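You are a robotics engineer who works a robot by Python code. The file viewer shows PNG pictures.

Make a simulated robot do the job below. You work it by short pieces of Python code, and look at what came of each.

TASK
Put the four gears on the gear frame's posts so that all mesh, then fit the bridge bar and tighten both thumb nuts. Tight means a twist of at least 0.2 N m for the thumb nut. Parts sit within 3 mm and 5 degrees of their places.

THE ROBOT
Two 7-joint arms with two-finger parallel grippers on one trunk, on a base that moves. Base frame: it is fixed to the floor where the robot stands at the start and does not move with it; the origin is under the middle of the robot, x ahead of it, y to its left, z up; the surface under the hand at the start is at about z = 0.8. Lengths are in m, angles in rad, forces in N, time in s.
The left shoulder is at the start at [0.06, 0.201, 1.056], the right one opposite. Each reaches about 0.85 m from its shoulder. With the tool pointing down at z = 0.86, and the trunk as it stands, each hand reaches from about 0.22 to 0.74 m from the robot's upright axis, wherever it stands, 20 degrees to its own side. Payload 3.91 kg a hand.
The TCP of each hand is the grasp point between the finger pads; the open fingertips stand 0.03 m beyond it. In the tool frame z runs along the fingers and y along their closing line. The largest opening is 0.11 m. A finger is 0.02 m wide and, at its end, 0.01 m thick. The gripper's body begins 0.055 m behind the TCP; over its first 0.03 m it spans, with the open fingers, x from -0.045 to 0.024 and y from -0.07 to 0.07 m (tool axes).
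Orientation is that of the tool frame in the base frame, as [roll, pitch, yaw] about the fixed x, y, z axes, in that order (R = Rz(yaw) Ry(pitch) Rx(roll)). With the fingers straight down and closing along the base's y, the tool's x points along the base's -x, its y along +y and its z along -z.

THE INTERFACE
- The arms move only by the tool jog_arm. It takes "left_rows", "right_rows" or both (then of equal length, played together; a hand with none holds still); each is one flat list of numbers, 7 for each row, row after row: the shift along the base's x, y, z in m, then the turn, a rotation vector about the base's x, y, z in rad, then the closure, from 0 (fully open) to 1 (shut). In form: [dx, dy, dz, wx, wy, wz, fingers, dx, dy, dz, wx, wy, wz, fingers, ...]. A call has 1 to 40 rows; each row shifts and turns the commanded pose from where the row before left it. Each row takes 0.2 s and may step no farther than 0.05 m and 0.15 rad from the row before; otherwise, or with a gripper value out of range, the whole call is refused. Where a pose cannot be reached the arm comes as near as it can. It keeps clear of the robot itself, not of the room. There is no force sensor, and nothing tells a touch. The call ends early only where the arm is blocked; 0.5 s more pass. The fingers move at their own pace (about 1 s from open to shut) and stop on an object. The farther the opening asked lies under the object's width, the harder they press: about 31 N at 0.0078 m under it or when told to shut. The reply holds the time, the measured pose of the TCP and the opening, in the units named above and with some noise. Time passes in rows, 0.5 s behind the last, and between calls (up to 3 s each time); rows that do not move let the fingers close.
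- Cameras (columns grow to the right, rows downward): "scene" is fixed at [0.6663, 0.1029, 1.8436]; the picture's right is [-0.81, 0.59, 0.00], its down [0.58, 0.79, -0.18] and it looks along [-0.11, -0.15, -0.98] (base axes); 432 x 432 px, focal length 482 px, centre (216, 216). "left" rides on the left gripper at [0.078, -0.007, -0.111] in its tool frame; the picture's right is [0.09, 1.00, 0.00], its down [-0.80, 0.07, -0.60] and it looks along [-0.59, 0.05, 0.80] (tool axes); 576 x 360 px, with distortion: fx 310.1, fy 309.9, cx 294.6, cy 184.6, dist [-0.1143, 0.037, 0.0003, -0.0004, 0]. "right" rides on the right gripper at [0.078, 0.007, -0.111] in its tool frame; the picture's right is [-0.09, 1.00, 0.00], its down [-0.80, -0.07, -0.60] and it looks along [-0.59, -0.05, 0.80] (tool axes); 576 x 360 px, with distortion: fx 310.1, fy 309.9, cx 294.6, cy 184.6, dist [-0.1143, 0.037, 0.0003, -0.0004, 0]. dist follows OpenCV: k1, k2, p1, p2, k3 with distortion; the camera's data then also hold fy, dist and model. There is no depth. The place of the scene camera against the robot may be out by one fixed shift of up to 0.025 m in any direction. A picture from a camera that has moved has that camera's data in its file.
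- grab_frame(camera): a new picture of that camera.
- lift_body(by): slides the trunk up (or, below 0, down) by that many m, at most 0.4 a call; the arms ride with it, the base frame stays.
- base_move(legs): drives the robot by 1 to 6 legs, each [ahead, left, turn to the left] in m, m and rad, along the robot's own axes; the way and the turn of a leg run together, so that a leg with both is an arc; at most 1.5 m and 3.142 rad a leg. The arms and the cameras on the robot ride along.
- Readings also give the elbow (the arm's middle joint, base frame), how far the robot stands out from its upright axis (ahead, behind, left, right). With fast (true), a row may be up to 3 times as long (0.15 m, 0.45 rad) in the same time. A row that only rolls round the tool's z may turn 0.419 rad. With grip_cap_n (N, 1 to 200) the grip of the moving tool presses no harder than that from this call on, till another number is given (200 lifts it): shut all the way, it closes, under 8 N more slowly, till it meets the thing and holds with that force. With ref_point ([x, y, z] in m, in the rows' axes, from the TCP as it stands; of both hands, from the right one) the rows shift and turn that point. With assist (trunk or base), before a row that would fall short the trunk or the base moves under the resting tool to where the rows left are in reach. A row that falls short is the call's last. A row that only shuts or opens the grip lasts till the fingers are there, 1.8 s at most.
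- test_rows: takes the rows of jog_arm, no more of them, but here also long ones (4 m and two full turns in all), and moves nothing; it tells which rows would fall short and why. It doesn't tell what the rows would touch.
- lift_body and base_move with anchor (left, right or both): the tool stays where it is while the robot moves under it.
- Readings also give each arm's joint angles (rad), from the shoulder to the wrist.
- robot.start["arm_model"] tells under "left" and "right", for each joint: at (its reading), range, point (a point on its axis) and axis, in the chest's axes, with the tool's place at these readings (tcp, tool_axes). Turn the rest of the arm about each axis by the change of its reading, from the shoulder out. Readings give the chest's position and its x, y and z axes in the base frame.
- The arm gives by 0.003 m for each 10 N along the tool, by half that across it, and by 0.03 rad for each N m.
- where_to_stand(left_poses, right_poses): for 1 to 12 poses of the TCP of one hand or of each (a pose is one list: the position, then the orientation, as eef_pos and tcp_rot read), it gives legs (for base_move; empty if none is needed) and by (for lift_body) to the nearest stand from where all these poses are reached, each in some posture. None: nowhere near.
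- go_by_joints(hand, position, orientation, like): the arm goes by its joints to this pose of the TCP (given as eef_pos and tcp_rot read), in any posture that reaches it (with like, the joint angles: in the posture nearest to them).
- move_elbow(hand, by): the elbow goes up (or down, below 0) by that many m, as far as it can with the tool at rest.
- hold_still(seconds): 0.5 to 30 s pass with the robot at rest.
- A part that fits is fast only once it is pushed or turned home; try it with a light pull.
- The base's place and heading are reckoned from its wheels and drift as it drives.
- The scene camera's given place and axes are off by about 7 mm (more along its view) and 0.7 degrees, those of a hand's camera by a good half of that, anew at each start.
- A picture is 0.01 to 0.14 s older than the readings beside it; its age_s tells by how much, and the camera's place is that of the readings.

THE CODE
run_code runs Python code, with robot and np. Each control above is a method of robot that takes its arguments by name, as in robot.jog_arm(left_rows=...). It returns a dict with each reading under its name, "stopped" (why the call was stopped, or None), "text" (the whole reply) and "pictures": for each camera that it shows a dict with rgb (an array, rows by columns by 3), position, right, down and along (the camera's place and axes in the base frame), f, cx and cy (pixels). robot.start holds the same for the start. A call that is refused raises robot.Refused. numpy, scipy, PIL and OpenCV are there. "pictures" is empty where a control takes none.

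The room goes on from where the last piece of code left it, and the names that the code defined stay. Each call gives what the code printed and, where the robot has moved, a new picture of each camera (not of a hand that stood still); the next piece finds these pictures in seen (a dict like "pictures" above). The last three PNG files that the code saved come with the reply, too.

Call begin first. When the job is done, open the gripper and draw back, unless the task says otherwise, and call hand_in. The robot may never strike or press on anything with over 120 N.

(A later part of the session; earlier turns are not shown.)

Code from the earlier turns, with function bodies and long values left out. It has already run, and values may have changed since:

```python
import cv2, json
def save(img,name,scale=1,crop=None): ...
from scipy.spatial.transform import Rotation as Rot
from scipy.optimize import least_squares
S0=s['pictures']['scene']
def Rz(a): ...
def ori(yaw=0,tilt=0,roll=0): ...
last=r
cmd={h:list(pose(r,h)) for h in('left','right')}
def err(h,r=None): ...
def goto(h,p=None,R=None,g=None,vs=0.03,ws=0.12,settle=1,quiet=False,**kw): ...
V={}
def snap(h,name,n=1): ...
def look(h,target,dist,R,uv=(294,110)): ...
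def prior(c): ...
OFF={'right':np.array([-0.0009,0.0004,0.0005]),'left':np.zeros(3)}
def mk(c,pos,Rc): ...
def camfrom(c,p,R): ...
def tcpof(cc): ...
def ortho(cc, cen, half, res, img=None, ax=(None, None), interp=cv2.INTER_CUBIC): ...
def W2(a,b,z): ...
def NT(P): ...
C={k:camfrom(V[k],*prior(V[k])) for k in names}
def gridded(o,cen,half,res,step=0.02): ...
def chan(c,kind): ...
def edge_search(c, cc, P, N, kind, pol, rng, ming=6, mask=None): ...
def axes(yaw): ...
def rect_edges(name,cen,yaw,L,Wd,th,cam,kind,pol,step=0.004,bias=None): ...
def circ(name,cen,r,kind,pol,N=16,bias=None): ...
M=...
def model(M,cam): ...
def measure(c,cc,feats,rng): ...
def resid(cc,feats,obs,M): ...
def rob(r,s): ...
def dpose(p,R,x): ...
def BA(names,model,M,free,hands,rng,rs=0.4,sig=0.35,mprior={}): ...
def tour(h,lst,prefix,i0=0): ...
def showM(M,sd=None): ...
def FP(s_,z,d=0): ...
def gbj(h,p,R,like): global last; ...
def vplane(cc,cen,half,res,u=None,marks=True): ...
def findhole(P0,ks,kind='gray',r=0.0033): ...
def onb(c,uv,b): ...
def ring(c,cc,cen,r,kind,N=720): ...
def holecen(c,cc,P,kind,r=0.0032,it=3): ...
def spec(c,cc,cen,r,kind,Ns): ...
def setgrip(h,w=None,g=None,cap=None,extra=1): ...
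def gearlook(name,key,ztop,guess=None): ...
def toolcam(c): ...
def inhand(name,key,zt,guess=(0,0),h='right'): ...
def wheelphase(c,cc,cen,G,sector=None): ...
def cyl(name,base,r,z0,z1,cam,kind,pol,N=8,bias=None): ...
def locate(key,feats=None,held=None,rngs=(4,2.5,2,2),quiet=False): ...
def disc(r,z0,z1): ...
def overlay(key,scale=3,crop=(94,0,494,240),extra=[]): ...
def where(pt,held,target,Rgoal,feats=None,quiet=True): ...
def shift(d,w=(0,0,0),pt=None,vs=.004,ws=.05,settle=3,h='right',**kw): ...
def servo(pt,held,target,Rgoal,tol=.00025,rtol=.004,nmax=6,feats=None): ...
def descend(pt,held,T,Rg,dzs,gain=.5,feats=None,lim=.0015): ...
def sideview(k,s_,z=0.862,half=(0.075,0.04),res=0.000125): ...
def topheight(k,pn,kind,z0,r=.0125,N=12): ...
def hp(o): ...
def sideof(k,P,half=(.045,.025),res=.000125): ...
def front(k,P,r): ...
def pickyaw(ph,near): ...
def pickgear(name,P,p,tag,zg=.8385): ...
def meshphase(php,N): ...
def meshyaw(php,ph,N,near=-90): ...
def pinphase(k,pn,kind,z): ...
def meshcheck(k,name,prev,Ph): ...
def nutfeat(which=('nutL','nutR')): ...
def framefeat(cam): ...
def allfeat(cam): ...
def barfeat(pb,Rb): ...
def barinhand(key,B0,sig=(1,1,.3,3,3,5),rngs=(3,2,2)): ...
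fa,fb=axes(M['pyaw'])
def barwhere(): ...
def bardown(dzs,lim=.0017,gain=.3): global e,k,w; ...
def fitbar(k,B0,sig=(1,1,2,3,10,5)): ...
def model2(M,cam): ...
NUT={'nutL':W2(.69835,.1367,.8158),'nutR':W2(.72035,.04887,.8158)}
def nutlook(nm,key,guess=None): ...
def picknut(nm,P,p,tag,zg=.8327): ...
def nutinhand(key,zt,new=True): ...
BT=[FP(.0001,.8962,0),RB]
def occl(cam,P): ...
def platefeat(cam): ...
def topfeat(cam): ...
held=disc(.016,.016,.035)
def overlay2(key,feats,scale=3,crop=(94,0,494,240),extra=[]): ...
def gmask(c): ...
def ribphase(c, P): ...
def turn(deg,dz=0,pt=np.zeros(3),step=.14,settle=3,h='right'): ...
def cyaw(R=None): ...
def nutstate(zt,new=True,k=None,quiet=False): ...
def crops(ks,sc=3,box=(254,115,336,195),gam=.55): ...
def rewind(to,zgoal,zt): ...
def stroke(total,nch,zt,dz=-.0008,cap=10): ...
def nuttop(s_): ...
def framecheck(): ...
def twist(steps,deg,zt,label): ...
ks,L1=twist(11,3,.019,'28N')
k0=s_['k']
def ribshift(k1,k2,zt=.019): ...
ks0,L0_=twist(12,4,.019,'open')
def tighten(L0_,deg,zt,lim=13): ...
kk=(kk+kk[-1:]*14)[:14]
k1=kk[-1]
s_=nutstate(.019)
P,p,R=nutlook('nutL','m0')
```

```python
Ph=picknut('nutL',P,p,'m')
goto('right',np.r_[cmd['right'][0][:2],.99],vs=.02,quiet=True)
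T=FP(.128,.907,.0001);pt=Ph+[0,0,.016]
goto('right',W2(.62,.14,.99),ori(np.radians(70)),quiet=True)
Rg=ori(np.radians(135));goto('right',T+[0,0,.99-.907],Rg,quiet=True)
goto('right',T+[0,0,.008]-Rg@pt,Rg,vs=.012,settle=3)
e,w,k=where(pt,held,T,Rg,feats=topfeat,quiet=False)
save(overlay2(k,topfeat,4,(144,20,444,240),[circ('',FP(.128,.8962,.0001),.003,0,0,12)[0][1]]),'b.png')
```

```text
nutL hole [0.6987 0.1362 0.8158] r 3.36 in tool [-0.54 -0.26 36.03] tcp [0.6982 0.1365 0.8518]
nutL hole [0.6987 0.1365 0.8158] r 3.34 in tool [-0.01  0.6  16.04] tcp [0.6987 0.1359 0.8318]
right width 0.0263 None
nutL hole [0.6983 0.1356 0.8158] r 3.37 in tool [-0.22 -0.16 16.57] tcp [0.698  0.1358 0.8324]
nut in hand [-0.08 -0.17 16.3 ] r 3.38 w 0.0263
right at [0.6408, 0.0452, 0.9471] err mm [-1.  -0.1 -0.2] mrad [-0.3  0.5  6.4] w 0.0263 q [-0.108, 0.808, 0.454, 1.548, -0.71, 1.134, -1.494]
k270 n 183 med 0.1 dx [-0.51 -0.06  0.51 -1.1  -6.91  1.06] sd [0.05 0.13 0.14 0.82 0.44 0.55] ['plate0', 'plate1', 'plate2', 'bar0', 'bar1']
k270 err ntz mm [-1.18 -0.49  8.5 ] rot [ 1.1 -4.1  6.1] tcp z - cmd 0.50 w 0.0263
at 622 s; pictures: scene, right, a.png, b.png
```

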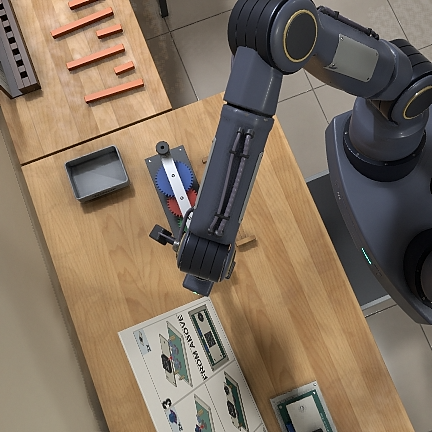

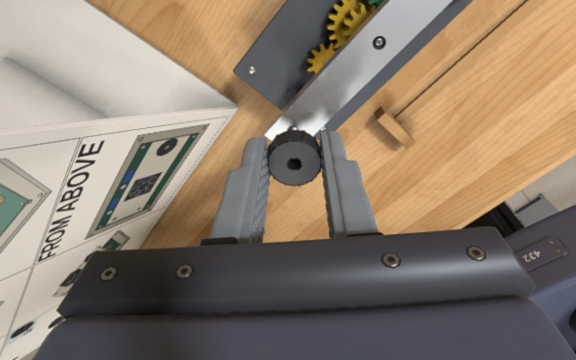

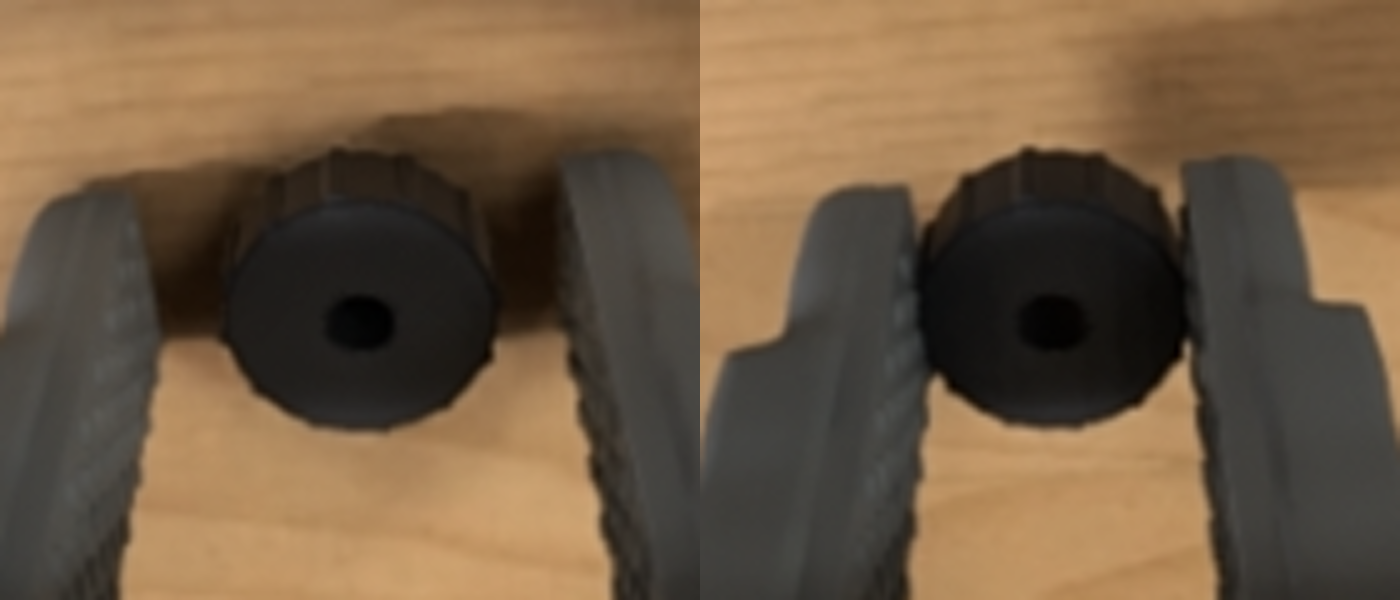

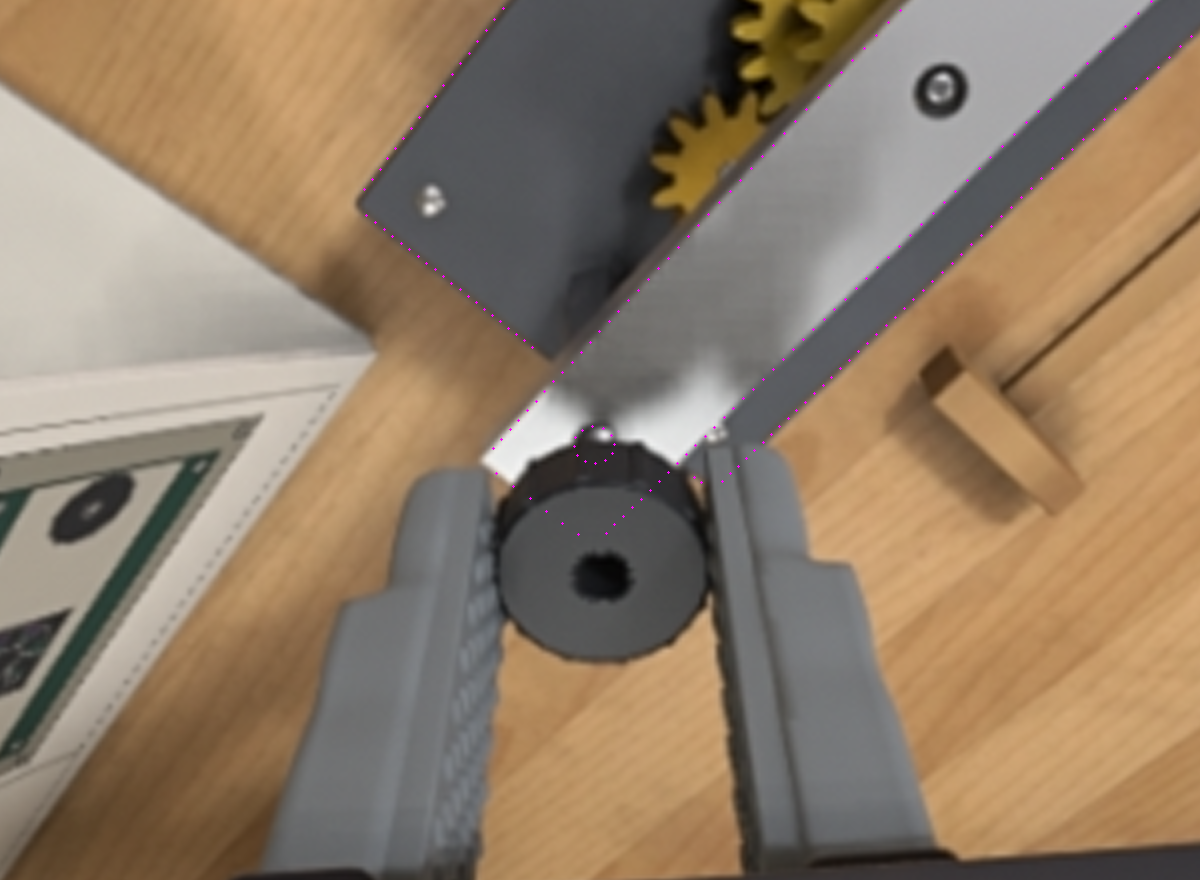

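```python
p,Rt=locate(k,platefeat,held);print(NT(p+Rt@pt-T)*1000)
def refitbar(ks):
    x=np.zeros(3)
    def Bx(x): return [BT[0]+(fa*x[0]+fb*x[1])*1e-3,Rz(x[2]*1e-3)@BT[1]]
    fs=lambda x:[f for f in barfeat(*Bx(x)) if f[0][:3]=='bar']
    for rng in(3,2):
        obs=[measure(V[k],C[k],fs(x),rng) for k in ks]
        x=least_squares(lambda x:np.concatenate([rob(resid(C[k],fs(x),o,M),.35)/.3 for k,o in zip(ks,obs)]+[x/[1,1,5]]),x).x
    print('bar shift',x.round(2));return Bx(x)
ks=[k,'k241','k255','k226','k213']
for q in ks: locate(q,platefeat,held,quiet=True)
BT=refitbar(ks)
e,w,k=where(pt,held,T,Rg,feats=topfeat,quiet=False)
e,w,k=servo(pt,held,T+[0,0,.003],Rg,rtol=.008,feats=topfeat,tol=.0003)
e,w,k=descend(pt,held,T,Rg,[.002,.0015,.001,.001,.0015,.0015,.001,.001,.001,.001],lim=.0013,gain=.3,feats=topfeat)
nutinhand(k,Ph[2],False)
```

```text
k270 n 96 med 0.05 dx [ 0.41 -0.    0.04  0.21 -0.19  0.22] sd [0.11 0.13 0.16 0.84 0.87 0.65] ['plate0', 'plate1', 'plate2']
[-0.5296 -0.2143  8.021 ]
bar shift [ 0.47 -0.   -2.49]
k271 n 182 med 0.06 dx [ 0.41 -0.01  0.05  0.21 -0.2   0.15] sd [0.05 0.13 0.13 0.82 0.42 0.53] ['plate0', 'plate1', 'plate2', 'bar0', 'bar1']
k271 err ntz mm [-0.52 -0.22  8.03] rot [0.8 2.7 5.2] tcp z - cmd 0.03 w 0.0263
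k272 err ntz mm [-0.52 -0.22  5.04] rot [0.8 2.7 5.3] tcp z - cmd 0.04 w 0.0263
k273 err ntz mm [ 0.71 -0.44 -0.12] rot [0.3 2.3 5.2] tcp z - cmd -0.09 w 0.0263
k274 err ntz mm [ 0.3  -0.31 -0.7 ] rot [0.3 2.2 5.3] tcp z - cmd -0.79 w 0.0263
k275 err ntz mm [-0.11  0.94 -0.08] rot [0.5 2.4 5.8] tcp z - cmd -0.65 w 0.0263
k276 err ntz mm [0.5  0.76 1.17] rot [0.5 2.3 5. ] tcp z - cmd 0.54 w 0.0263
k277 err ntz mm [-0.24  0.    0.42] rot [0.1 2.1 4.9] tcp z - cmd 0.61 w 0.0263
k278 err ntz mm [-0.24 -0.02  3.42] rot [0.1 2.1 4.9] tcp z - cmd 0.61 w 0.0263
k279 err ntz mm [-0.11 -0.22  0.83] rot [0.6 2.3 5. ] tcp z - cmd 0.02 w 0.0263
k280 err ntz mm [-1.03  0.08 -0.58] rot [0.  2.2 5.3] tcp z - cmd 0.11 w 0.0263
k281 err ntz mm [-0.26 -0.14 -1.55] rot [0.6 2.1 5. ] tcp z - cmd 0.14 w 0.0263
k282 err ntz mm [-0.57  0.03 -2.3 ] rot [0.4 1.7 5. ] tcp z - cmd 0.39 w 0.0263
k283 err ntz mm [-0.04 -0.19 -4.06] rot [0.3 1.9 4.9] tcp z - cmd 0.13 w 0.0263
k284 err ntz mm [ 0.14 -0.14 -6.45] rot [1.1 2.8 5.4] tcp z - cmd -0.76 w 0.0263
k285 err ntz mm [ 0.13 -0.13 -6.49] rot [0.2 1.8 5.3] tcp z - cmd 0.21 w 0.0263
k286 err ntz mm [ 0.13 -0.15 -6.48] rot [0.2 1.2 4.6] tcp z - cmd 1.21 w 0.0263
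k287 err ntz mm [ 0.14 -0.17 -6.45] rot [0.4 0.9 4.3] tcp z - cmd 2.24 w 0.0263
held up
nut in hand [ 0.29 -0.09 16.3 ] r 3.7 w 0.0263
at 634 s; pictures: scene, right
```

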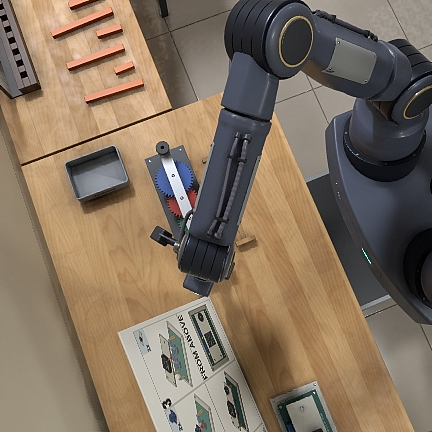

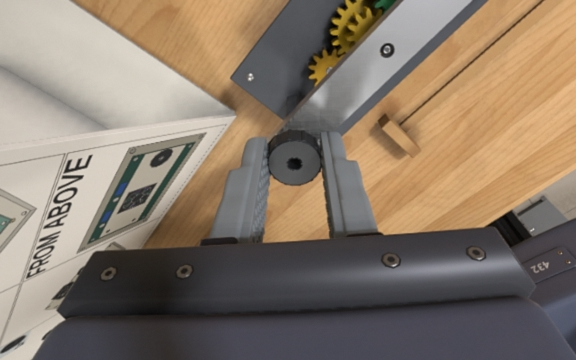

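```python
shift([0,0,.0006])
st=[nutstate(.0163)]
for i in range(5):
    r=turn(-45,-.0001,np.array([.0001,0,0]));st.append(nutstate(.0163))
    if r['stopped']: break
print([round(nuttop(x)*1000,2) for x in st])
save(crops([x['k'] for x in st],3),'a.png')
save(snap('scene','sc')['rgb'],'b.png',4,(110,200,290,360))
```

```text
k288 yaw 135 tcp z 932.84 z-cmd 1.63 stud in tool [-0.3  -0.18] hole [ 0.31 -0.1 ] rot-cmd [ 1.4  2.7 10.3] w 0.0263 q7 -1.484
k289 yaw 90 tcp z 932.73 z-cmd 1.62 stud in tool [-0.4   0.08] hole [ 0.3  -0.26] rot-cmd [-0.3  2.2  6.4] w 0.0263 q7 -0.773
k290 yaw 45 tcp z 932.67 z-cmd 1.66 stud in tool [-0.02 -0.01] hole [ 0.14 -0.47] rot-cmd [-0.1 -1.9  8.3] w 0.0263 q7 -0.073
k291 yaw -0 tcp z 933.41 z-cmd 2.50 stud in tool [-0.13 -0.23] hole [ 0.06 -0.41] rot-cmd [-2.8  4.1  7. ] w 0.0261 q7 0.606
k292 yaw -45 tcp z 931.21 z-cmd 0.39 stud in tool [ 0.09 -0.4 ] hole [ 0.19 -0.22] rot-cmd [-4.3  3.3  4.7] w 0.0261 q7 1.272
k293 yaw -90 tcp z 931.66 z-cmd 0.94 stud in tool [-0.2  -0.18] hole [ 0.17 -0.01] rot-cmd [-0.8  8.8  8.5] w 0.0261 q7 1.918
[np.float64(915.58), np.float64(915.4), np.float64(916.19), np.float64(916.85), np.float64(914.72), np.float64(914.76)]
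at 645 s; pictures: scene, right, a.png, b.png
```

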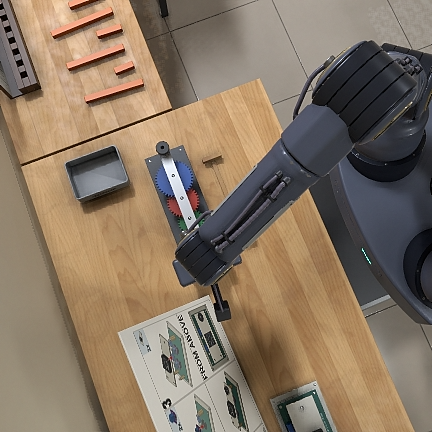

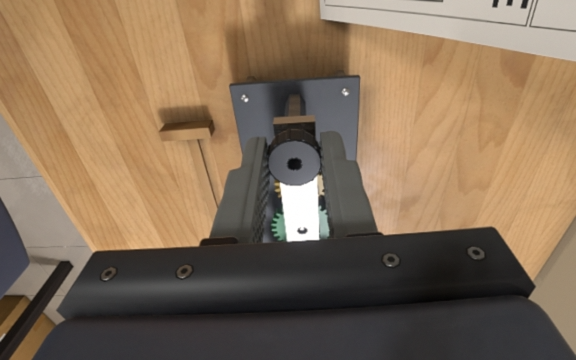

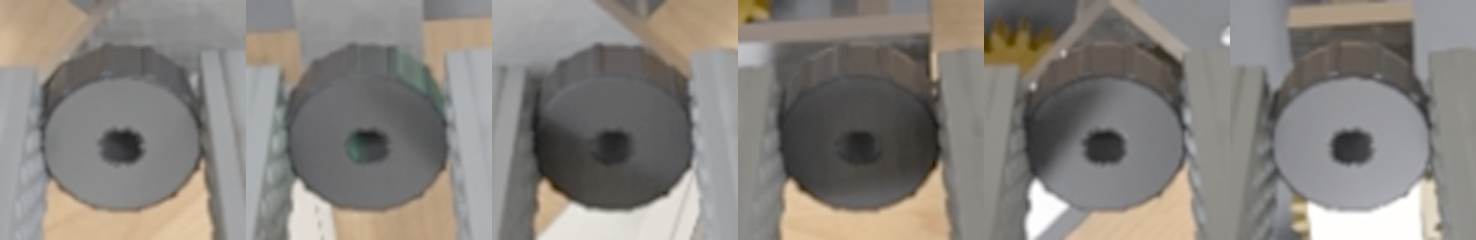

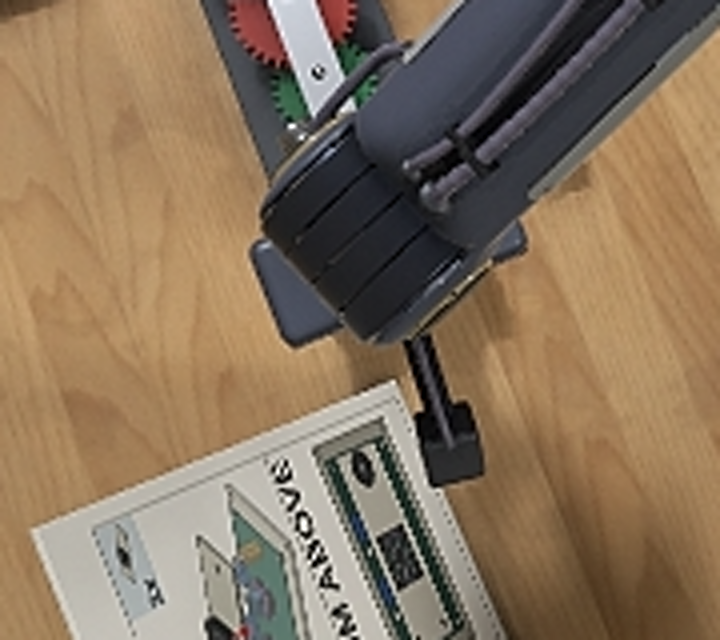

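```python
rows=[]
for j in range(3):
    zt=.0170+.0003*j
    s0=rewind(135,.9320-.0003*j,zt);print('nut top',round(nuttop(s0)*1000,2))
    st=stroke(225,5,zt,dz=-.0006)
    rows.append(crops([x['k'] for x in st],3))
    if len(st)<6: break
wd=max(r.shape[1] for r in rows)
save(np.vstack([np.pad(r,((0,0),(0,wd-r.shape[1]),(0,0))) for r in rows]),'a.png')
```

```text
right width 0.0382 None
k296 yaw 135 tcp z 931.91 z-cmd 0.28 stud in tool [0.08 0.5 ] hole [0.04 0.48] rot-cmd [7.2 1.  8.8] w 0.0382 q7 -1.487
nut top 914.98
right width 0.0261 None
k297 yaw 135 tcp z 931.96 z-cmd 0.33 stud in tool [-0.51 -0.23] hole [-0.54 -0.22] rot-cmd [1.3 1.9 8.3] w 0.0261 q7 -1.484
k298 yaw 90 tcp z 931.82 z-cmd 0.31 stud in tool [-0.48  0.05] hole [-0.45 -0.36] rot-cmd [ 2.8  2.1 10.8] w 0.0261 q7 -0.782
k299 yaw 45 tcp z 931.86 z-cmd 0.47 stud in tool [-0.21  0.05] hole [-0.69 -0.13] rot-cmd [ 1.6 -1.2  9.3] w 0.0261 q7 -0.079
k300 yaw 0 tcp z 932.60 z-cmd 1.33 stud in tool [-0.35 -0.21] hole [-0.76 -0.49] rot-cmd [-0.5 -1.2  3.4] w 0.0261 q7 0.606
k301 yaw -45 tcp z 930.62 z-cmd -0.53 stud in tool [-0.1  -0.47] hole [-0.69 -0.31] rot-cmd [-6.3 -2.   8.3] w 0.0261 q7 1.271
k302 yaw -90 tcp z 931.08 z-cmd 0.06 stud in tool [-0.64 -0.19] hole [-0.64 -0.04] rot-cmd [-1.9  5.4  7.1] w 0.0261 q7 1.93
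right width 0.0381 None
k304 yaw 135 tcp z 931.68 z-cmd 1.08 stud in tool [-0.02 -0.14] hole [-0.05 -0.06] rot-cmd [0.6 0.4 4.8] w 0.0381 q7 -1.468
nut top 914.41
right width 0.0262 None
k305 yaw 135 tcp z 931.42 z-cmd 0.82 stud in tool [ 0.67 -0.16] hole [ 0.46 -0.18] rot-cmd [4.1 2.1 4.6] w 0.0262 q7 -1.47
k306 yaw 90 tcp z 931.35 z-cmd 0.88 stud in tool [0.52 0.15] hole [ 0.44 -0.12] rot-cmd [1.7 5.8 8.4] w 0.0261 q7 -0.768
k307 yaw 45 tcp z 931.40 z-cmd 1.05 stud in tool [0.82 0.12] hole [ 0.51 -0.47] rot-cmd [-4.5  0.2  6.3] w 0.0261 q7 -0.068
k308 yaw 0 tcp z 932.05 z-cmd 1.82 stud in tool [ 0.85 -0.37] hole [ 0.54 -0.57] rot-cmd [-3.9  4.2  8.9] w 0.0259 q7 0.602
k309 yaw -45 tcp z 930.14 z-cmd 0.03 stud in tool [ 0.98 -0.33] hole [ 0.5  -0.35] rot-cmd [-5.4  2.9  1.8] w 0.0259 q7 1.274
k310 yaw -90 tcp z 930.65 z-cmd 0.65 stud in tool [ 0.43 -0.24] hole [ 0.28 -0.14] rot-cmd [-1.4  8.3 10.2] w 0.0258 q7 1.929
right width 0.0379 None
k312 yaw 135 tcp z 931.07 z-cmd 1.17 stud in tool [-0.33 -0.06] hole [-0.49  0.  ] rot-cmd [2.4 1.  9.5] w 0.0379 q7 -1.477
nut top 913.71
right width 0.0262 None
k313 yaw 135 tcp z 931.23 z-cmd 1.33 stud in tool [-0.19 -0.16] hole [-0.31 -0.23] rot-cmd [ 4.8  2.6 10.4] w 0.0262 q7 -1.482
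k314 yaw 90 tcp z 931.27 z-cmd 1.49 stud in tool [-0.37  0.09] hole [-0.18 -0.19] rot-cmd [2.8 2.3 5.5] w 0.0262 q7 -0.768
k315 yaw 45 tcp z 931.28 z-cmd 1.62 stud in tool [0.02 0.15] hole [-0.28 -0.23] rot-cmd [-1.3  1.2  9.8] w 0.0262 q7 -0.077
k316 yaw 0 tcp z 932.09 z-cmd 2.55 stud in tool [-0.04 -0.2 ] hole [-0.43 -0.37] rot-cmd [-1.8  4.5  7.8] w 0.0262 q7 0.614
k317 yaw -45 tcp z 929.92 z-cmd 0.50 stud in tool [ 0.1 -0.4] hole [-0.32 -0.37] rot-cmd [-3.4  2.1  8. ] w 0.0262 q7 1.279
k318 yaw -90 tcp z 930.47 z-cmd 1.17 stud in tool [-0.17 -0.28] hole [-0.31 -0.25] rot-cmd [0.1 7.7 5.9] w 0.0262 q7 1.93
at 695 s; pictures: scene, a.png
```

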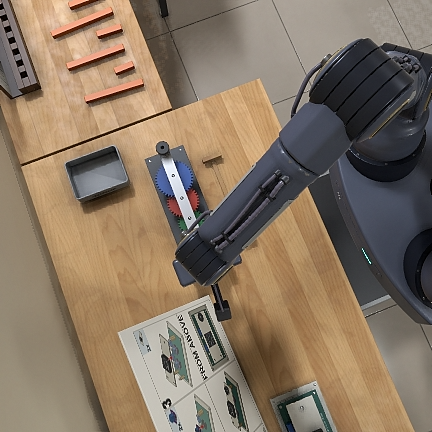

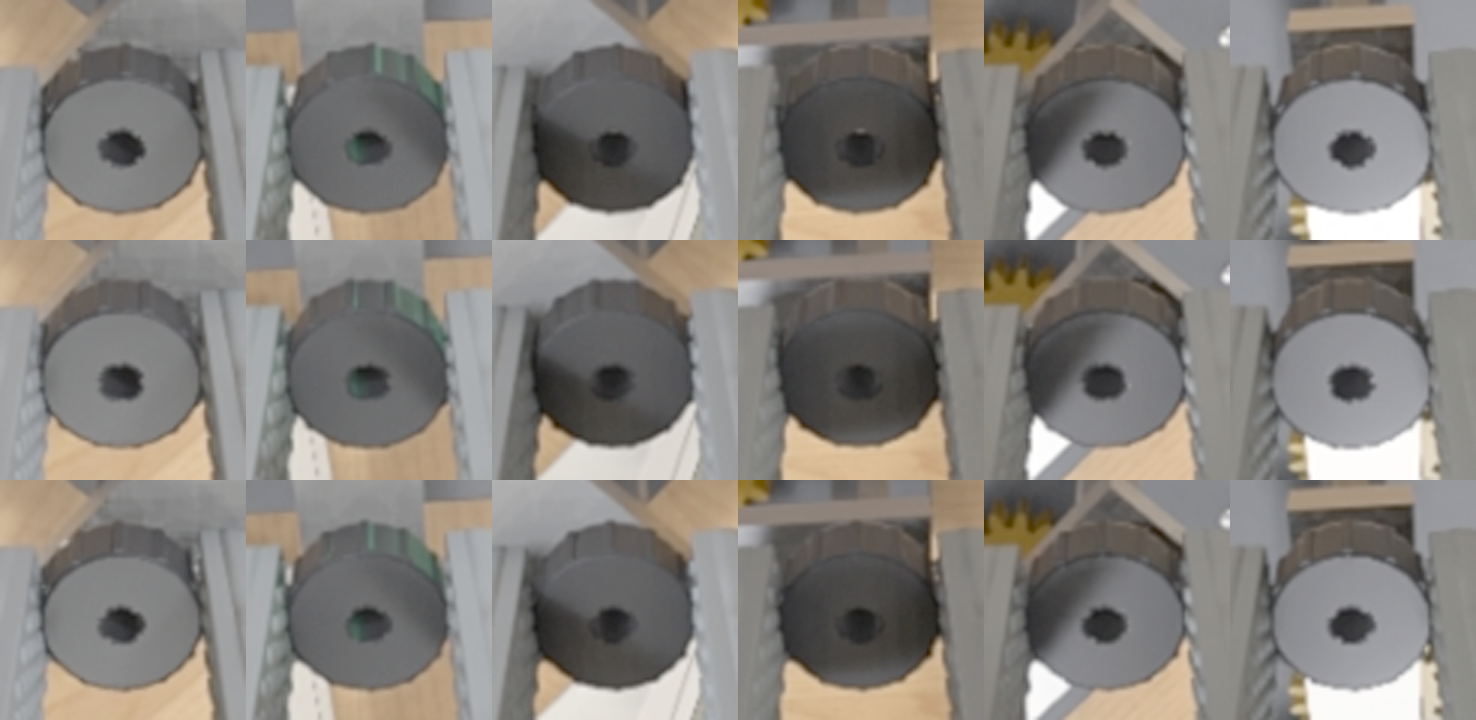

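```python
rows=[]
for j in range(3):
    zt=.0180+.0004*j
    s0=rewind(135,.9310-.0002*j,zt);print('nut top',round(nuttop(s0)*1000,2))
    st=stroke(225,5,zt,dz=-.0005)
    rows.append(crops([x['k'] for x in st],3))
    if len(st)<6: break
wd=max(r.shape[1] for r in rows)
save(np.vstack([np.pad(r,((0,0),(0,wd-r.shape[1]),(0,0))) for r in rows]),'a.png')
```

```text
right width 0.0386 None
k319 yaw 135 tcp z 930.99 z-cmd 1.69 stud in tool [-0.01  0.01] hole [0.02 0.05] rot-cmd [ 3.9  1.7 13.4] w 0.0386 q7 -1.482
nut top 912.93
right width 0.026 None
k320 yaw 135 tcp z 931.44 z-cmd 2.13 stud in tool [-0.46 -0.23] hole [-0.22 -0.23] rot-cmd [ 3.6 -1.6 11. ] w 0.026 q7 -1.48
k321 yaw 90 tcp z 931.40 z-cmd 2.20 stud in tool [-0.44  0.05] hole [-0.15 -0.25] rot-cmd [-0.5 -0.2  9.3] w 0.026 q7 -0.77
k322 yaw 45 tcp z 931.30 z-cmd 2.20 stud in tool [-0.15  0.06] hole [-0.23 -0.44] rot-cmd [-1.3 -2.6  3.6] w 0.026 q7 -0.058
k323 yaw 0 tcp z 932.11 z-cmd 3.11 stud in tool [-0.31 -0.21] hole [-0.51 -0.24] rot-cmd [-1.4 -0.9  9.9] w 0.026 q7 0.614
k324 yaw -45 tcp z 930.03 z-cmd 1.13 stud in tool [-0.31 -0.4 ] hole [-0.42 -0.29] rot-cmd [-3.5 -0.7 10.4] w 0.026 q7 1.281
k325 yaw -90 tcp z 930.72 z-cmd 1.92 stud in tool [-0.66 -0.22] hole [-0.48  0.02] rot-cmd [-2.4  6.3  6.4] w 0.026 q7 1.934
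right width 0.0377 None
k329 yaw 135 tcp z 930.85 z-cmd 2.50 stud in tool [-0.26 -0.37] hole [-0.32 -0.43] rot-cmd [ 4.6 -3.2  8.7] w 0.0377 q7 -1.477
nut top 912.56
right width 0.0264 None
k330 yaw 135 tcp z 931.54 z-cmd 3.18 stud in tool [ 0.13 -0.15] hole [ 0.65 -0.08] rot-cmd [3.3 1.9 8.5] w 0.0264 q7 -1.48
k331 yaw 90 tcp z 931.47 z-cmd 3.21 stud in tool [0.03 0.05] hole [ 0.61 -0.21] rot-cmd [-0.3  0.5  7.5] w 0.0264 q7 -0.752
k332 yaw 45 tcp z 931.46 z-cmd 3.31 stud in tool [0.3  0.07] hole [ 0.43 -0.22] rot-cmd [-2.3 -0.8 11.6] w 0.0264 q7 -0.063
k333 yaw 0 tcp z 932.14 z-cmd 4.08 stud in tool [ 0.19 -0.3 ] hole [ 0.25 -0.33] rot-cmd [-3.8  0.6  5.6] w 0.0264 q7 0.62
k334 yaw -45 tcp z 930.01 z-cmd 2.05 stud in tool [ 0.3  -0.28] hole [ 0.37 -0.25] rot-cmd [-4.3 -0.4  5.5] w 0.0264 q7 1.285
k335 yaw -90 tcp z 930.47 z-cmd 2.61 stud in tool [-0.09 -0.2 ] hole [0.26 0.05] rot-cmd [-0.1  2.6  4.1] w 0.0264 q7 1.934
right width 0.0376 None
k338 yaw 135 tcp z 930.73 z-cmd 2.57 stud in tool [-0.26 -0.09] hole [-0.19  0.07] rot-cmd [ 1.2 -0.7  4.6] w 0.0376 q7 -1.459
nut top 911.79
right width 0.0258 None
k339 yaw 135 tcp z 931.39 z-cmd 3.23 stud in tool [ 0.04 -0.16] hole [ 0.46 -0.08] rot-cmd [3.9 2.  5.3] w 0.0258 q7 -1.463
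k340 yaw 90 tcp z 931.41 z-cmd 3.36 stud in tool [-0.15  0.1 ] hole [ 0.48 -0.07] rot-cmd [1.4 3.7 7.1] w 0.0258 q7 -0.757
k341 yaw 45 tcp z 931.51 z-cmd 3.56 stud in tool [0.14 0.15] hole [ 0.4  -0.35] rot-cmd [-0.   1.4  7.5] w 0.0258 q7 -0.065
k342 yaw 0 tcp z 931.93 z-cmd 4.08 stud in tool [ 0.82 -0.32] hole [ 0.85 -0.3 ] rot-cmd [-7.1  3.9 12.3] w 0.026 q7 0.613
k343 yaw -45 tcp z 930.17 z-cmd 2.42 stud in tool [-0.13 -0.41] hole [ 0.04 -0.27] rot-cmd [-4.4  1.9  9.9] w 0.0261 q7 1.279
k344 yaw -90 tcp z 930.90 z-cmd 3.24 stud in tool [-0.94 -0.24] hole [-0.29 -0.08] rot-cmd [-0.4  8.5  9.5] w 0.0261 q7 1.946
at 746 s; pictures: scene, a.png
```

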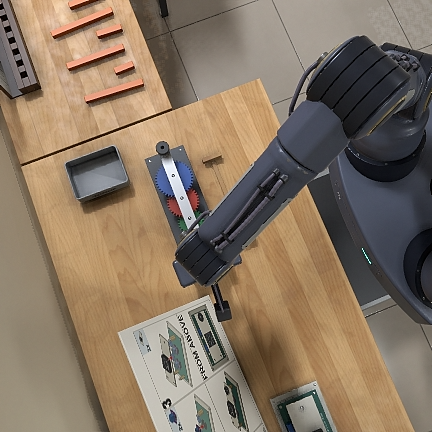

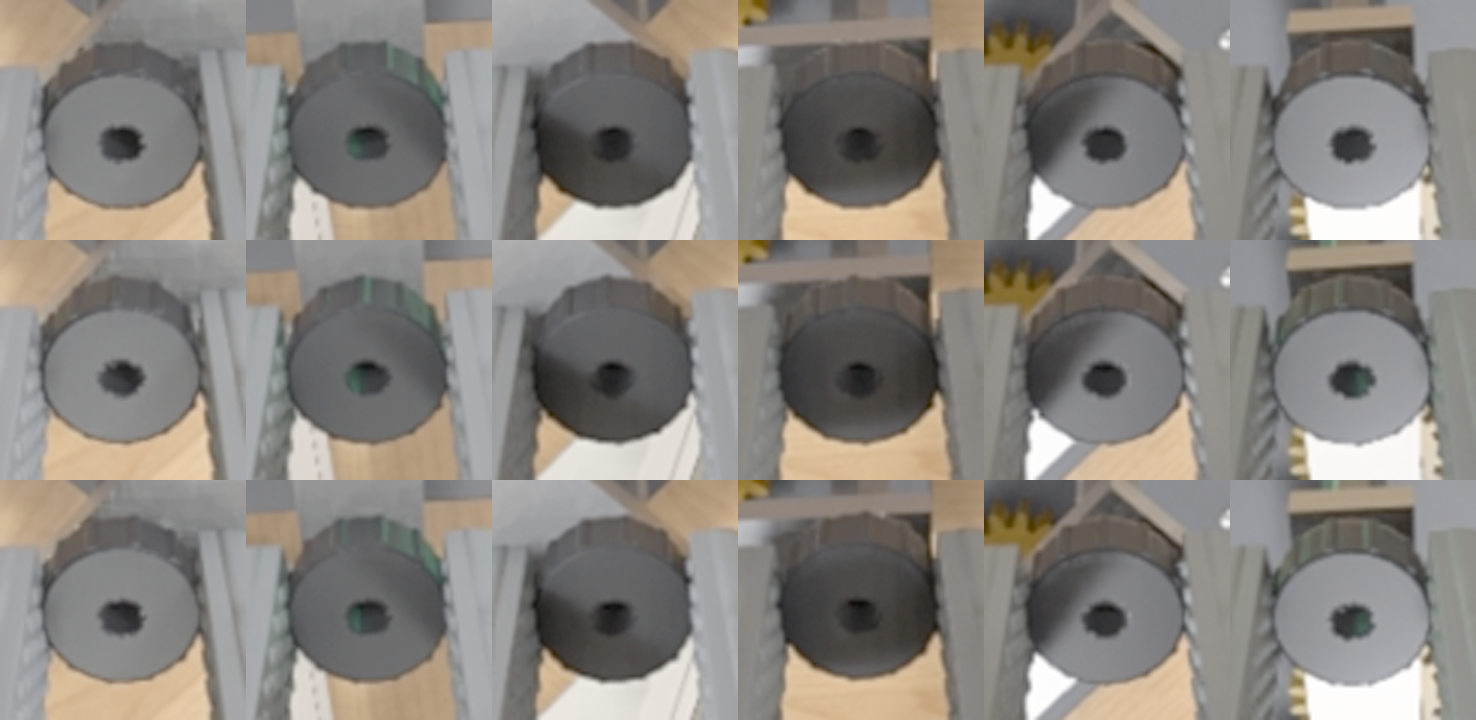

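```python
framecheck()
s0=rewind(131,.9302,.019);turn(-6,0)
ks0,L0_=twist(22,5,.019,'open')
s0=rewind(131,.9302,.019);turn(-6,0)
setgrip('right',g=1,cap=28,extra=2)
kk=tighten(L0_,5,.019,lim=12)
framecheck()
kq=(kk[::2]+kk[-1:]*12)[:12]
save(np.vstack([crops(kq[:6],3),crops(kq[6:],3)]),'a.png')
```

```text
plateL far 7.6,-8.4 mm (0.52); plateL near 4.2,8.4 mm (0.52); plateR far 0.0,0.0 mm (1.00); plateR near 0.0,-0.3 mm (0.95); nutL -8.4,-6.8 mm (0.00); tray -0.3,0.0 mm (0.98); easel 0.0,0.0 mm (1.00)
right width 0.0379 None
k346 yaw 131 tcp z 930.41 z-cmd 3.19 stud in tool [0.37 0.06] hole [0.15 0.06] rot-cmd [3.6 1.3 9.4] w 0.0379 q7 -1.403
open seen [10. 10. 11.  9.  7.  8. 13. 10.  9.  7. 11.  8.  8.  5. 14.  6. 13.  7.  7. 15. 13.  7.] read [11. 11. 14. 11.  8. 10. 13. 10.  9.  8. 12.  9.  8.  7. 15.  4. 13.  6.  7. 14. 14.  8.] w [37.9 37.9 37.9 37.9 37.9 37.9 37.9 37.9 37.9 37.9 37.9 37.9 37.9 37.9 37.9 37.9 37.9 37.9 37.9 37.9 37.9 37.9] x [ 0.3  0.3  0.4  0.5  0.1 -0.3 -0.4  0.9  0.   0.   0.1  0.1 -0.2 -0.4 -0.2 -0.4 -0.   0.5  0.5  0.9  0.3  0.6] mean [ 9.4 10.1]
right width 0.0379 None
k369 yaw 131 tcp z 930.78 z-cmd 3.56 stud in tool [0.22 0.13] hole [ 0.53 -0.02] rot-cmd [-1.1 -2.4  6.5] w 0.0379 q7 -1.4
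right width 0.0254 None
k370 yaw 125 tcp z 930.76 z-cmd 3.54 stud in tool [ 0.32 -0.12] hole [ 0.52 -0.14] rot-cmd [ 1.1 -2.8 11.7] w 0.0254 q7 -1.311
0 extra 4.4 slip 0.0 w 25.4 | 1 extra 6.2 slip 1.0 w 25.4 | 2 extra -0.5 slip 0.5 w 25.4 | 3 extra 1.9 slip 3.0 w 25.4 | 4 extra 9.1 slip 2.0 w 25.3 | 5 extra 2.1 slip 0.0 w 25.2 | 6 extra 1.1 slip 1.0 w 25.2 | 7 extra 6.5 slip 2.0 w 25.2 | 8 extra 6.7 slip 0.0 w 25.2 | 9 extra 13.3 slip -2.5 w 25.2 | 10 extra 3.4 slip 2.5 w 25.2 | 11 extra 8.7 slip -2.0 w 25.3 | 12 extra 8.0 slip 0.5 w 25.3 | 13 extra 9.4 slip 0.0 w 25.3 | 14 extra 0.8 slip 0.5 w 25.3 | 15 extra 16.4 slip -0.5 w 25.3 | 16 extra 5.9 slip 0.0 w 25.3 | 17 extra 16.1 slip 0.0 w 25.3 | 
plateL far -8.1,-6.6 mm (0.61); plateL near 4.5,-8.4 mm (0.35); plateR far 0.0,0.0 mm (1.00); plateR near 0.0,-0.3 mm (0.95); nutL -8.4,-3.4 mm (-0.02); tray -0.3,0.0 mm (0.98); easel 0.0,0.0 mm (1.00)
at 787 s; pictures: scene, right, a.png
```

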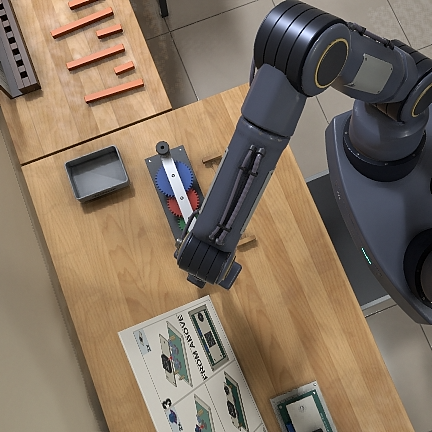

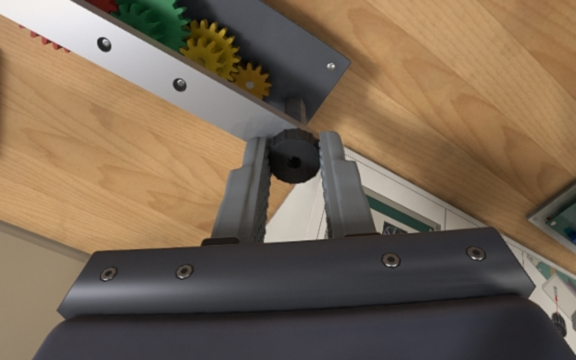

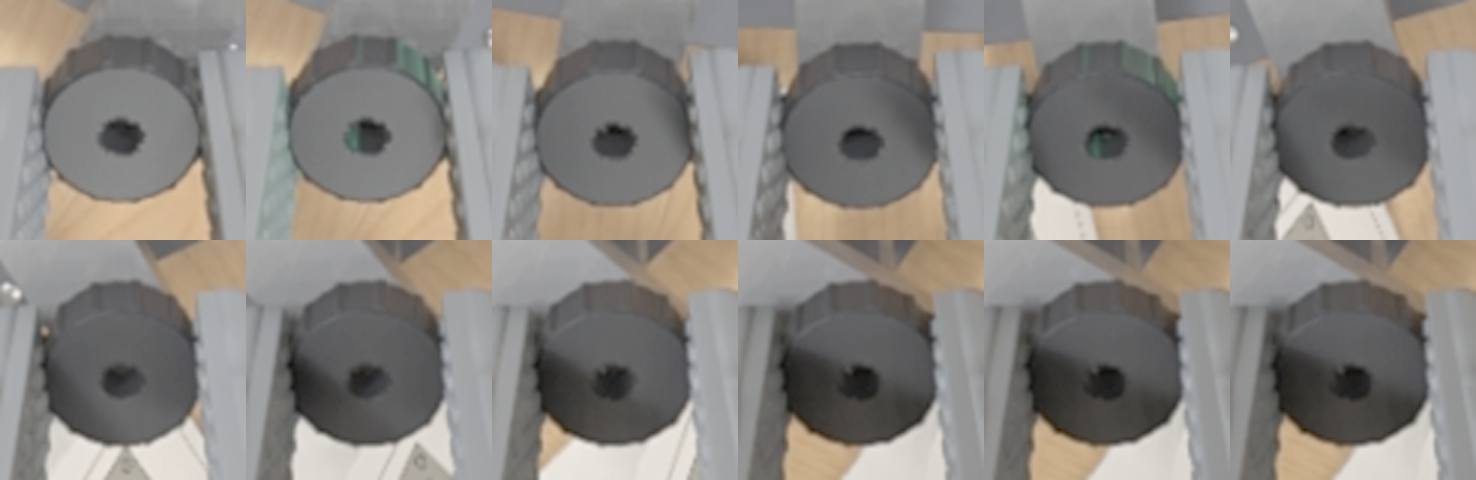

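```python
k0=kk[-1]
ks,L=twist(4,4,.019,'28N');print('N m',(L[:,:2].mean()-L0_[:,:2].mean())/30,'slip',ribshift(k0,ks[-1]))
setgrip('right',0.042);s_=nutstate(.019);print('spring back deg',ribshift(ks[-1],s_['k']))
goto('right',np.r_[cmd['right'][0][:2],1.0],vs=.015,quiet=True)
cmd['right'][0]=np.array(last['right_eef_pos'])-OFF['right']
goto('right',W2(.56,.12,1.03),ori(0),quiet=True)
setgrip('right',0.11)
lst=[]
for s_,tilt,dist,uv in [(0,.3,.34,(294,75)),(0,-.35,.30,(294,70)),(0.07,-.55,.25,(294,90)),(-0.07,-.55,.25,(294,90))]:
    R=ori(0,tilt);p=look('right',FP(s_,.88),dist,R,uv);lst.append((p,R));print(NT(p),NT(p+R@[0,0,.03]))
nb=tour('right',lst[:2],'z')
for k in nb: locate(k,platefeat,quiet=True);fitbar(k,BT)
save(np.vstack([cv2.resize(V[k]['rgb'][0:170,100:480],None,fx=4,fy=4,interpolation=cv2.INTER_CUBIC) for k in nb]),'a.png')
```

```text
28N seen [20. 18. 16. 22.] read [19. 15. 18. 22.] w [25.3 25.3 25.3 25.3] x [-0.5 -0.5 -0.5 -0.3] mean [18.9 18.5]
N m 0.2996411403196106 slip 1.5
right width 0.0422 None
k393 yaw 19 tcp z 931.96 z-cmd 4.74 stud in tool [0.12 0.34] hole [0.2  0.34] rot-cmd [ 0.2  0.4 10.6] w 0.0422 q7 0.333
spring back deg -2.0
right width 0.1098 None
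[0.6524 0.0776 1.0908] [0.6436 0.0776 1.0621]
[0.5434 0.0761 1.0447] [0.5537 0.0761 1.0166]
[0.5405 0.1459 0.9838] [0.5562 0.1459 0.9582]
[0.5385 0.0059 0.9838] [0.5542 0.0059 0.9582]
z0 [0.6538 0.0775 1.0914] [-0.227, 0.754, -0.035, 0.949, -0.251, 1.805, 0.23]
z1 [0.5419 0.0765 1.0476] [-0.382, 0.134, -0.063, 2.035, -0.599, 0.817, 0.637]
z0 bar offset [-0.26 -0.22  0.79] [ 0.5 -1.8 -0.4] ['bar0', 'bar1', 'h1', 'h2', 'h3', 'h4']
z1 bar offset [-0.42 -0.33 -0.03] [  4.  -15.9  -0.2] ['bar0', 'bar1', 'h0', 'h1', 'h2', 'h3', 'h4', 'h5']
at 800 s; pictures: scene, right, a.png
```

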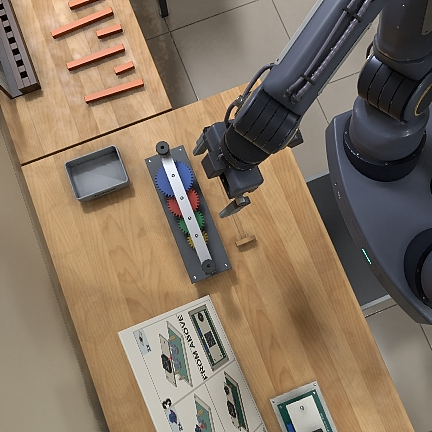

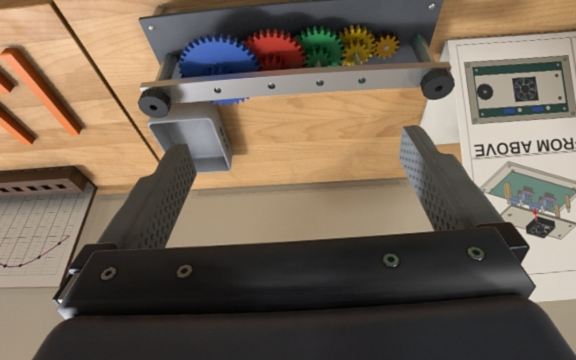

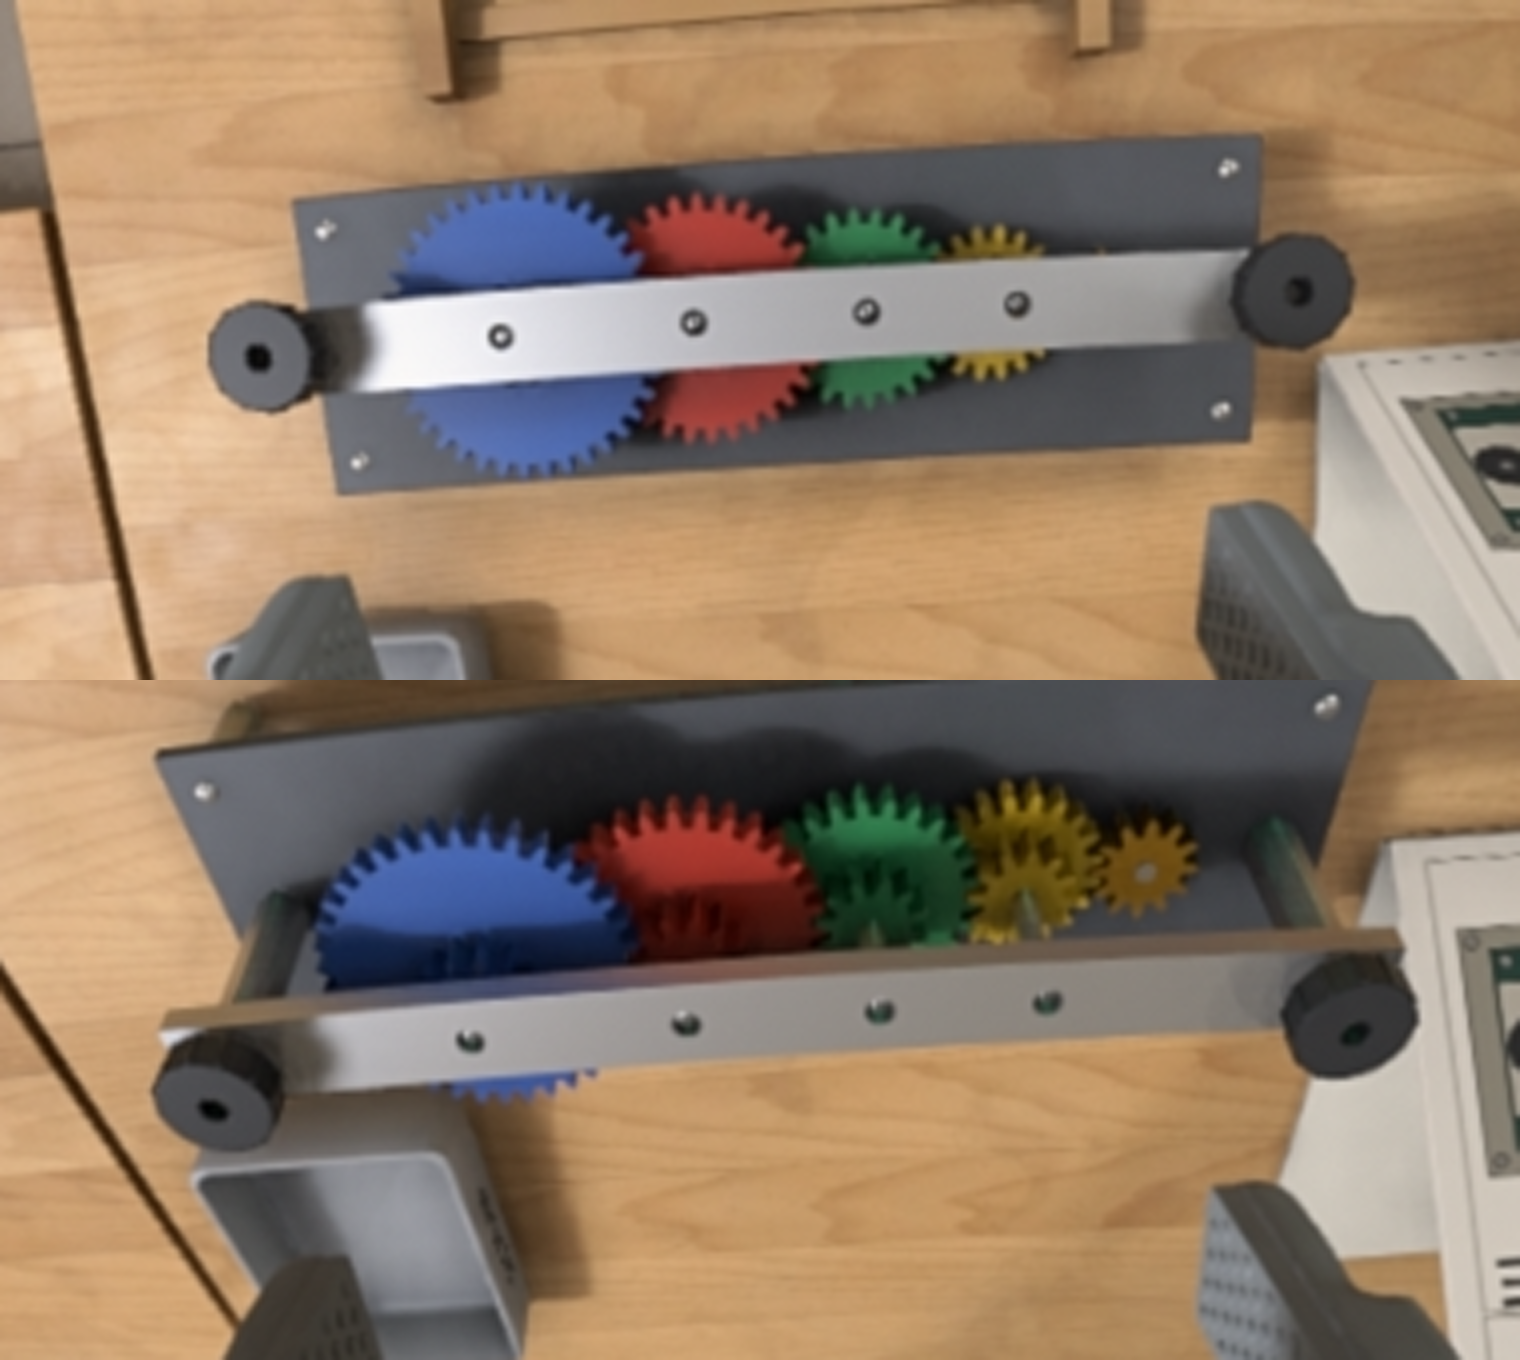

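```python
T=FP(-.128,.907,.0001)
setgrip('right',0.045)
goto('right',T+[0,0,.09],ori(0),quiet=True)
goto('right',T+[0,0,.05],ori(np.radians(96)),quiet=True,settle=3)
e,w,k=servo(np.zeros(3),None,T+[0,0,.043],ori(np.radians(96)),rtol=.012,feats=topfeat,tol=.0006,nmax=3)
shift([0,0,-.0195],vs=.006)
s0=rewind(100,.9303,.019);turn(-6,0)
ks0,L0_=twist(7,3,.019,'open')
s0=rewind(100,.9303,.019);turn(-6,0)
setgrip('right',g=1,cap=28,extra=2)
kk=tighten(L0_,3,.019,lim=13)
setgrip('right',0.042);s_=nutstate(.019)
goto('right',np.r_[cmd['right'][0][:2],1.0],vs=.015,quiet=True)
```

```text
right width 0.0447 None
k394 err ntz mm [0.12 1.57 7.18] rot [ 6.4 -0.1  5.3] tcp z - cmd 0.18 w 0.0447
k395 err ntz mm [-0.17 -1.36  0.55] rot [ 4.5 -1.2  7.8] tcp z - cmd 0.73 w 0.0447
k396 err ntz mm [ 0.28  0.32 -0.14] rot [ 4.1 -1.2  8.7] tcp z - cmd 0.59 w 0.0447
right width 0.0378 None
k398 yaw 100 tcp z 930.47 z-cmd 0.49 stud in tool [0.39 0.25] hole [0.34 0.33] rot-cmd [ 4.  -0.4  8.5] w 0.0378 q7 -1.576
open seen [11. 10.  9. 10.  9.  9. 10.] read [13. 13. 12. 12. 12.  9. 12.] w [37.8 37.8 37.8 37.8 37.8 37.8 37.8] x [ 0.7  0.1  0.5  0.1  0.2 -0.2  0.5] mean [ 9.8 11.9]
right width 0.0378 None
k409 yaw 100 tcp z 930.67 z-cmd 0.64 stud in tool [0.4  0.51] hole [0.53 0.92] rot-cmd [-0.2 -4.5  6.1] w 0.0378 q7 -1.567
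right width 0.0258 None
k410 yaw 94 tcp z 930.63 z-cmd 0.61 stud in tool [ 0.2  -0.15] hole [ 0.53 -0.09] rot-cmd [ 0.7 -3.   6.2] w 0.0258 q7 -1.473
0 extra 7.1 slip 1.5 w 25.8 | 1 extra 8.6 slip 3.0 w 25.9 | 2 extra 8.2 slip 2.5 w 25.8 | 3 extra 5.3 slip 1.5 w 25.6 | 4 extra 1.5 slip 3.0 w 25.7 | 5 extra 7.2 slip 3.5 w 25.2 | 6 extra 7.6 slip 2.5 w 25.1 | 
right width 0.0422 None
k418 yaw 73 tcp z 929.86 z-cmd -0.16 stud in tool [-0.1  -0.31] hole [-0.48 -0.52] rot-cmd [2.1 0.9 7.7] w 0.0422 q7 -1.147
at 833 s; pictures: scene, right
```

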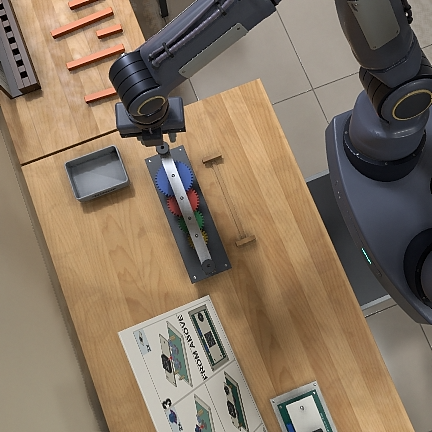

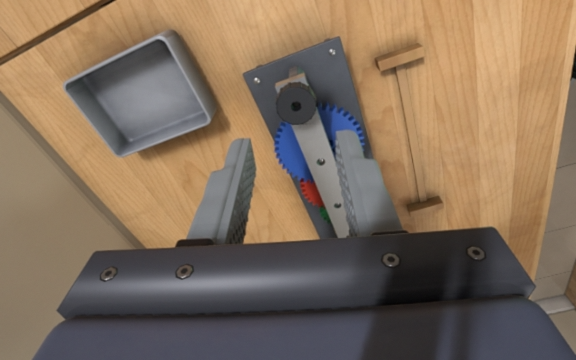

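```python
goto('right',W2(.50,.0,1.10),ori(0),quiet=True)
setgrip('right',0.11,cap=200)
goto('right',W2(.42,-.10,1.15),ori(0))
robot.hold_still(seconds=3)
framecheck()
save(np.hstack([cv2.resize(x,None,fx=2,fy=2,interpolation=cv2.INTER_CUBIC) for x in(S0['rgb'],V['sc']['rgb'])]),'a.png')
```

```text
right width 0.1093 None
right at [0.3824, -0.1997, 1.1506] err mm [0.2 1.1 0.6] mrad [-3.7 -0.1  7.4] w 0.1093 q [-0.017, -0.222, -0.108, 1.796, -0.377, 1.536, -0.089]
plateL far 0.0,0.0 mm (1.00); plateL near 0.0,0.0 mm (1.00); plateR far 0.0,0.0 mm (1.00); plateR near 0.0,-0.3 mm (0.95); nutL -8.4,-3.4 mm (0.04); tray 0.0,0.0 mm (0.99); easel 0.3,0.0 mm (0.99)
at 842 s; pictures: scene, right, a.png
```

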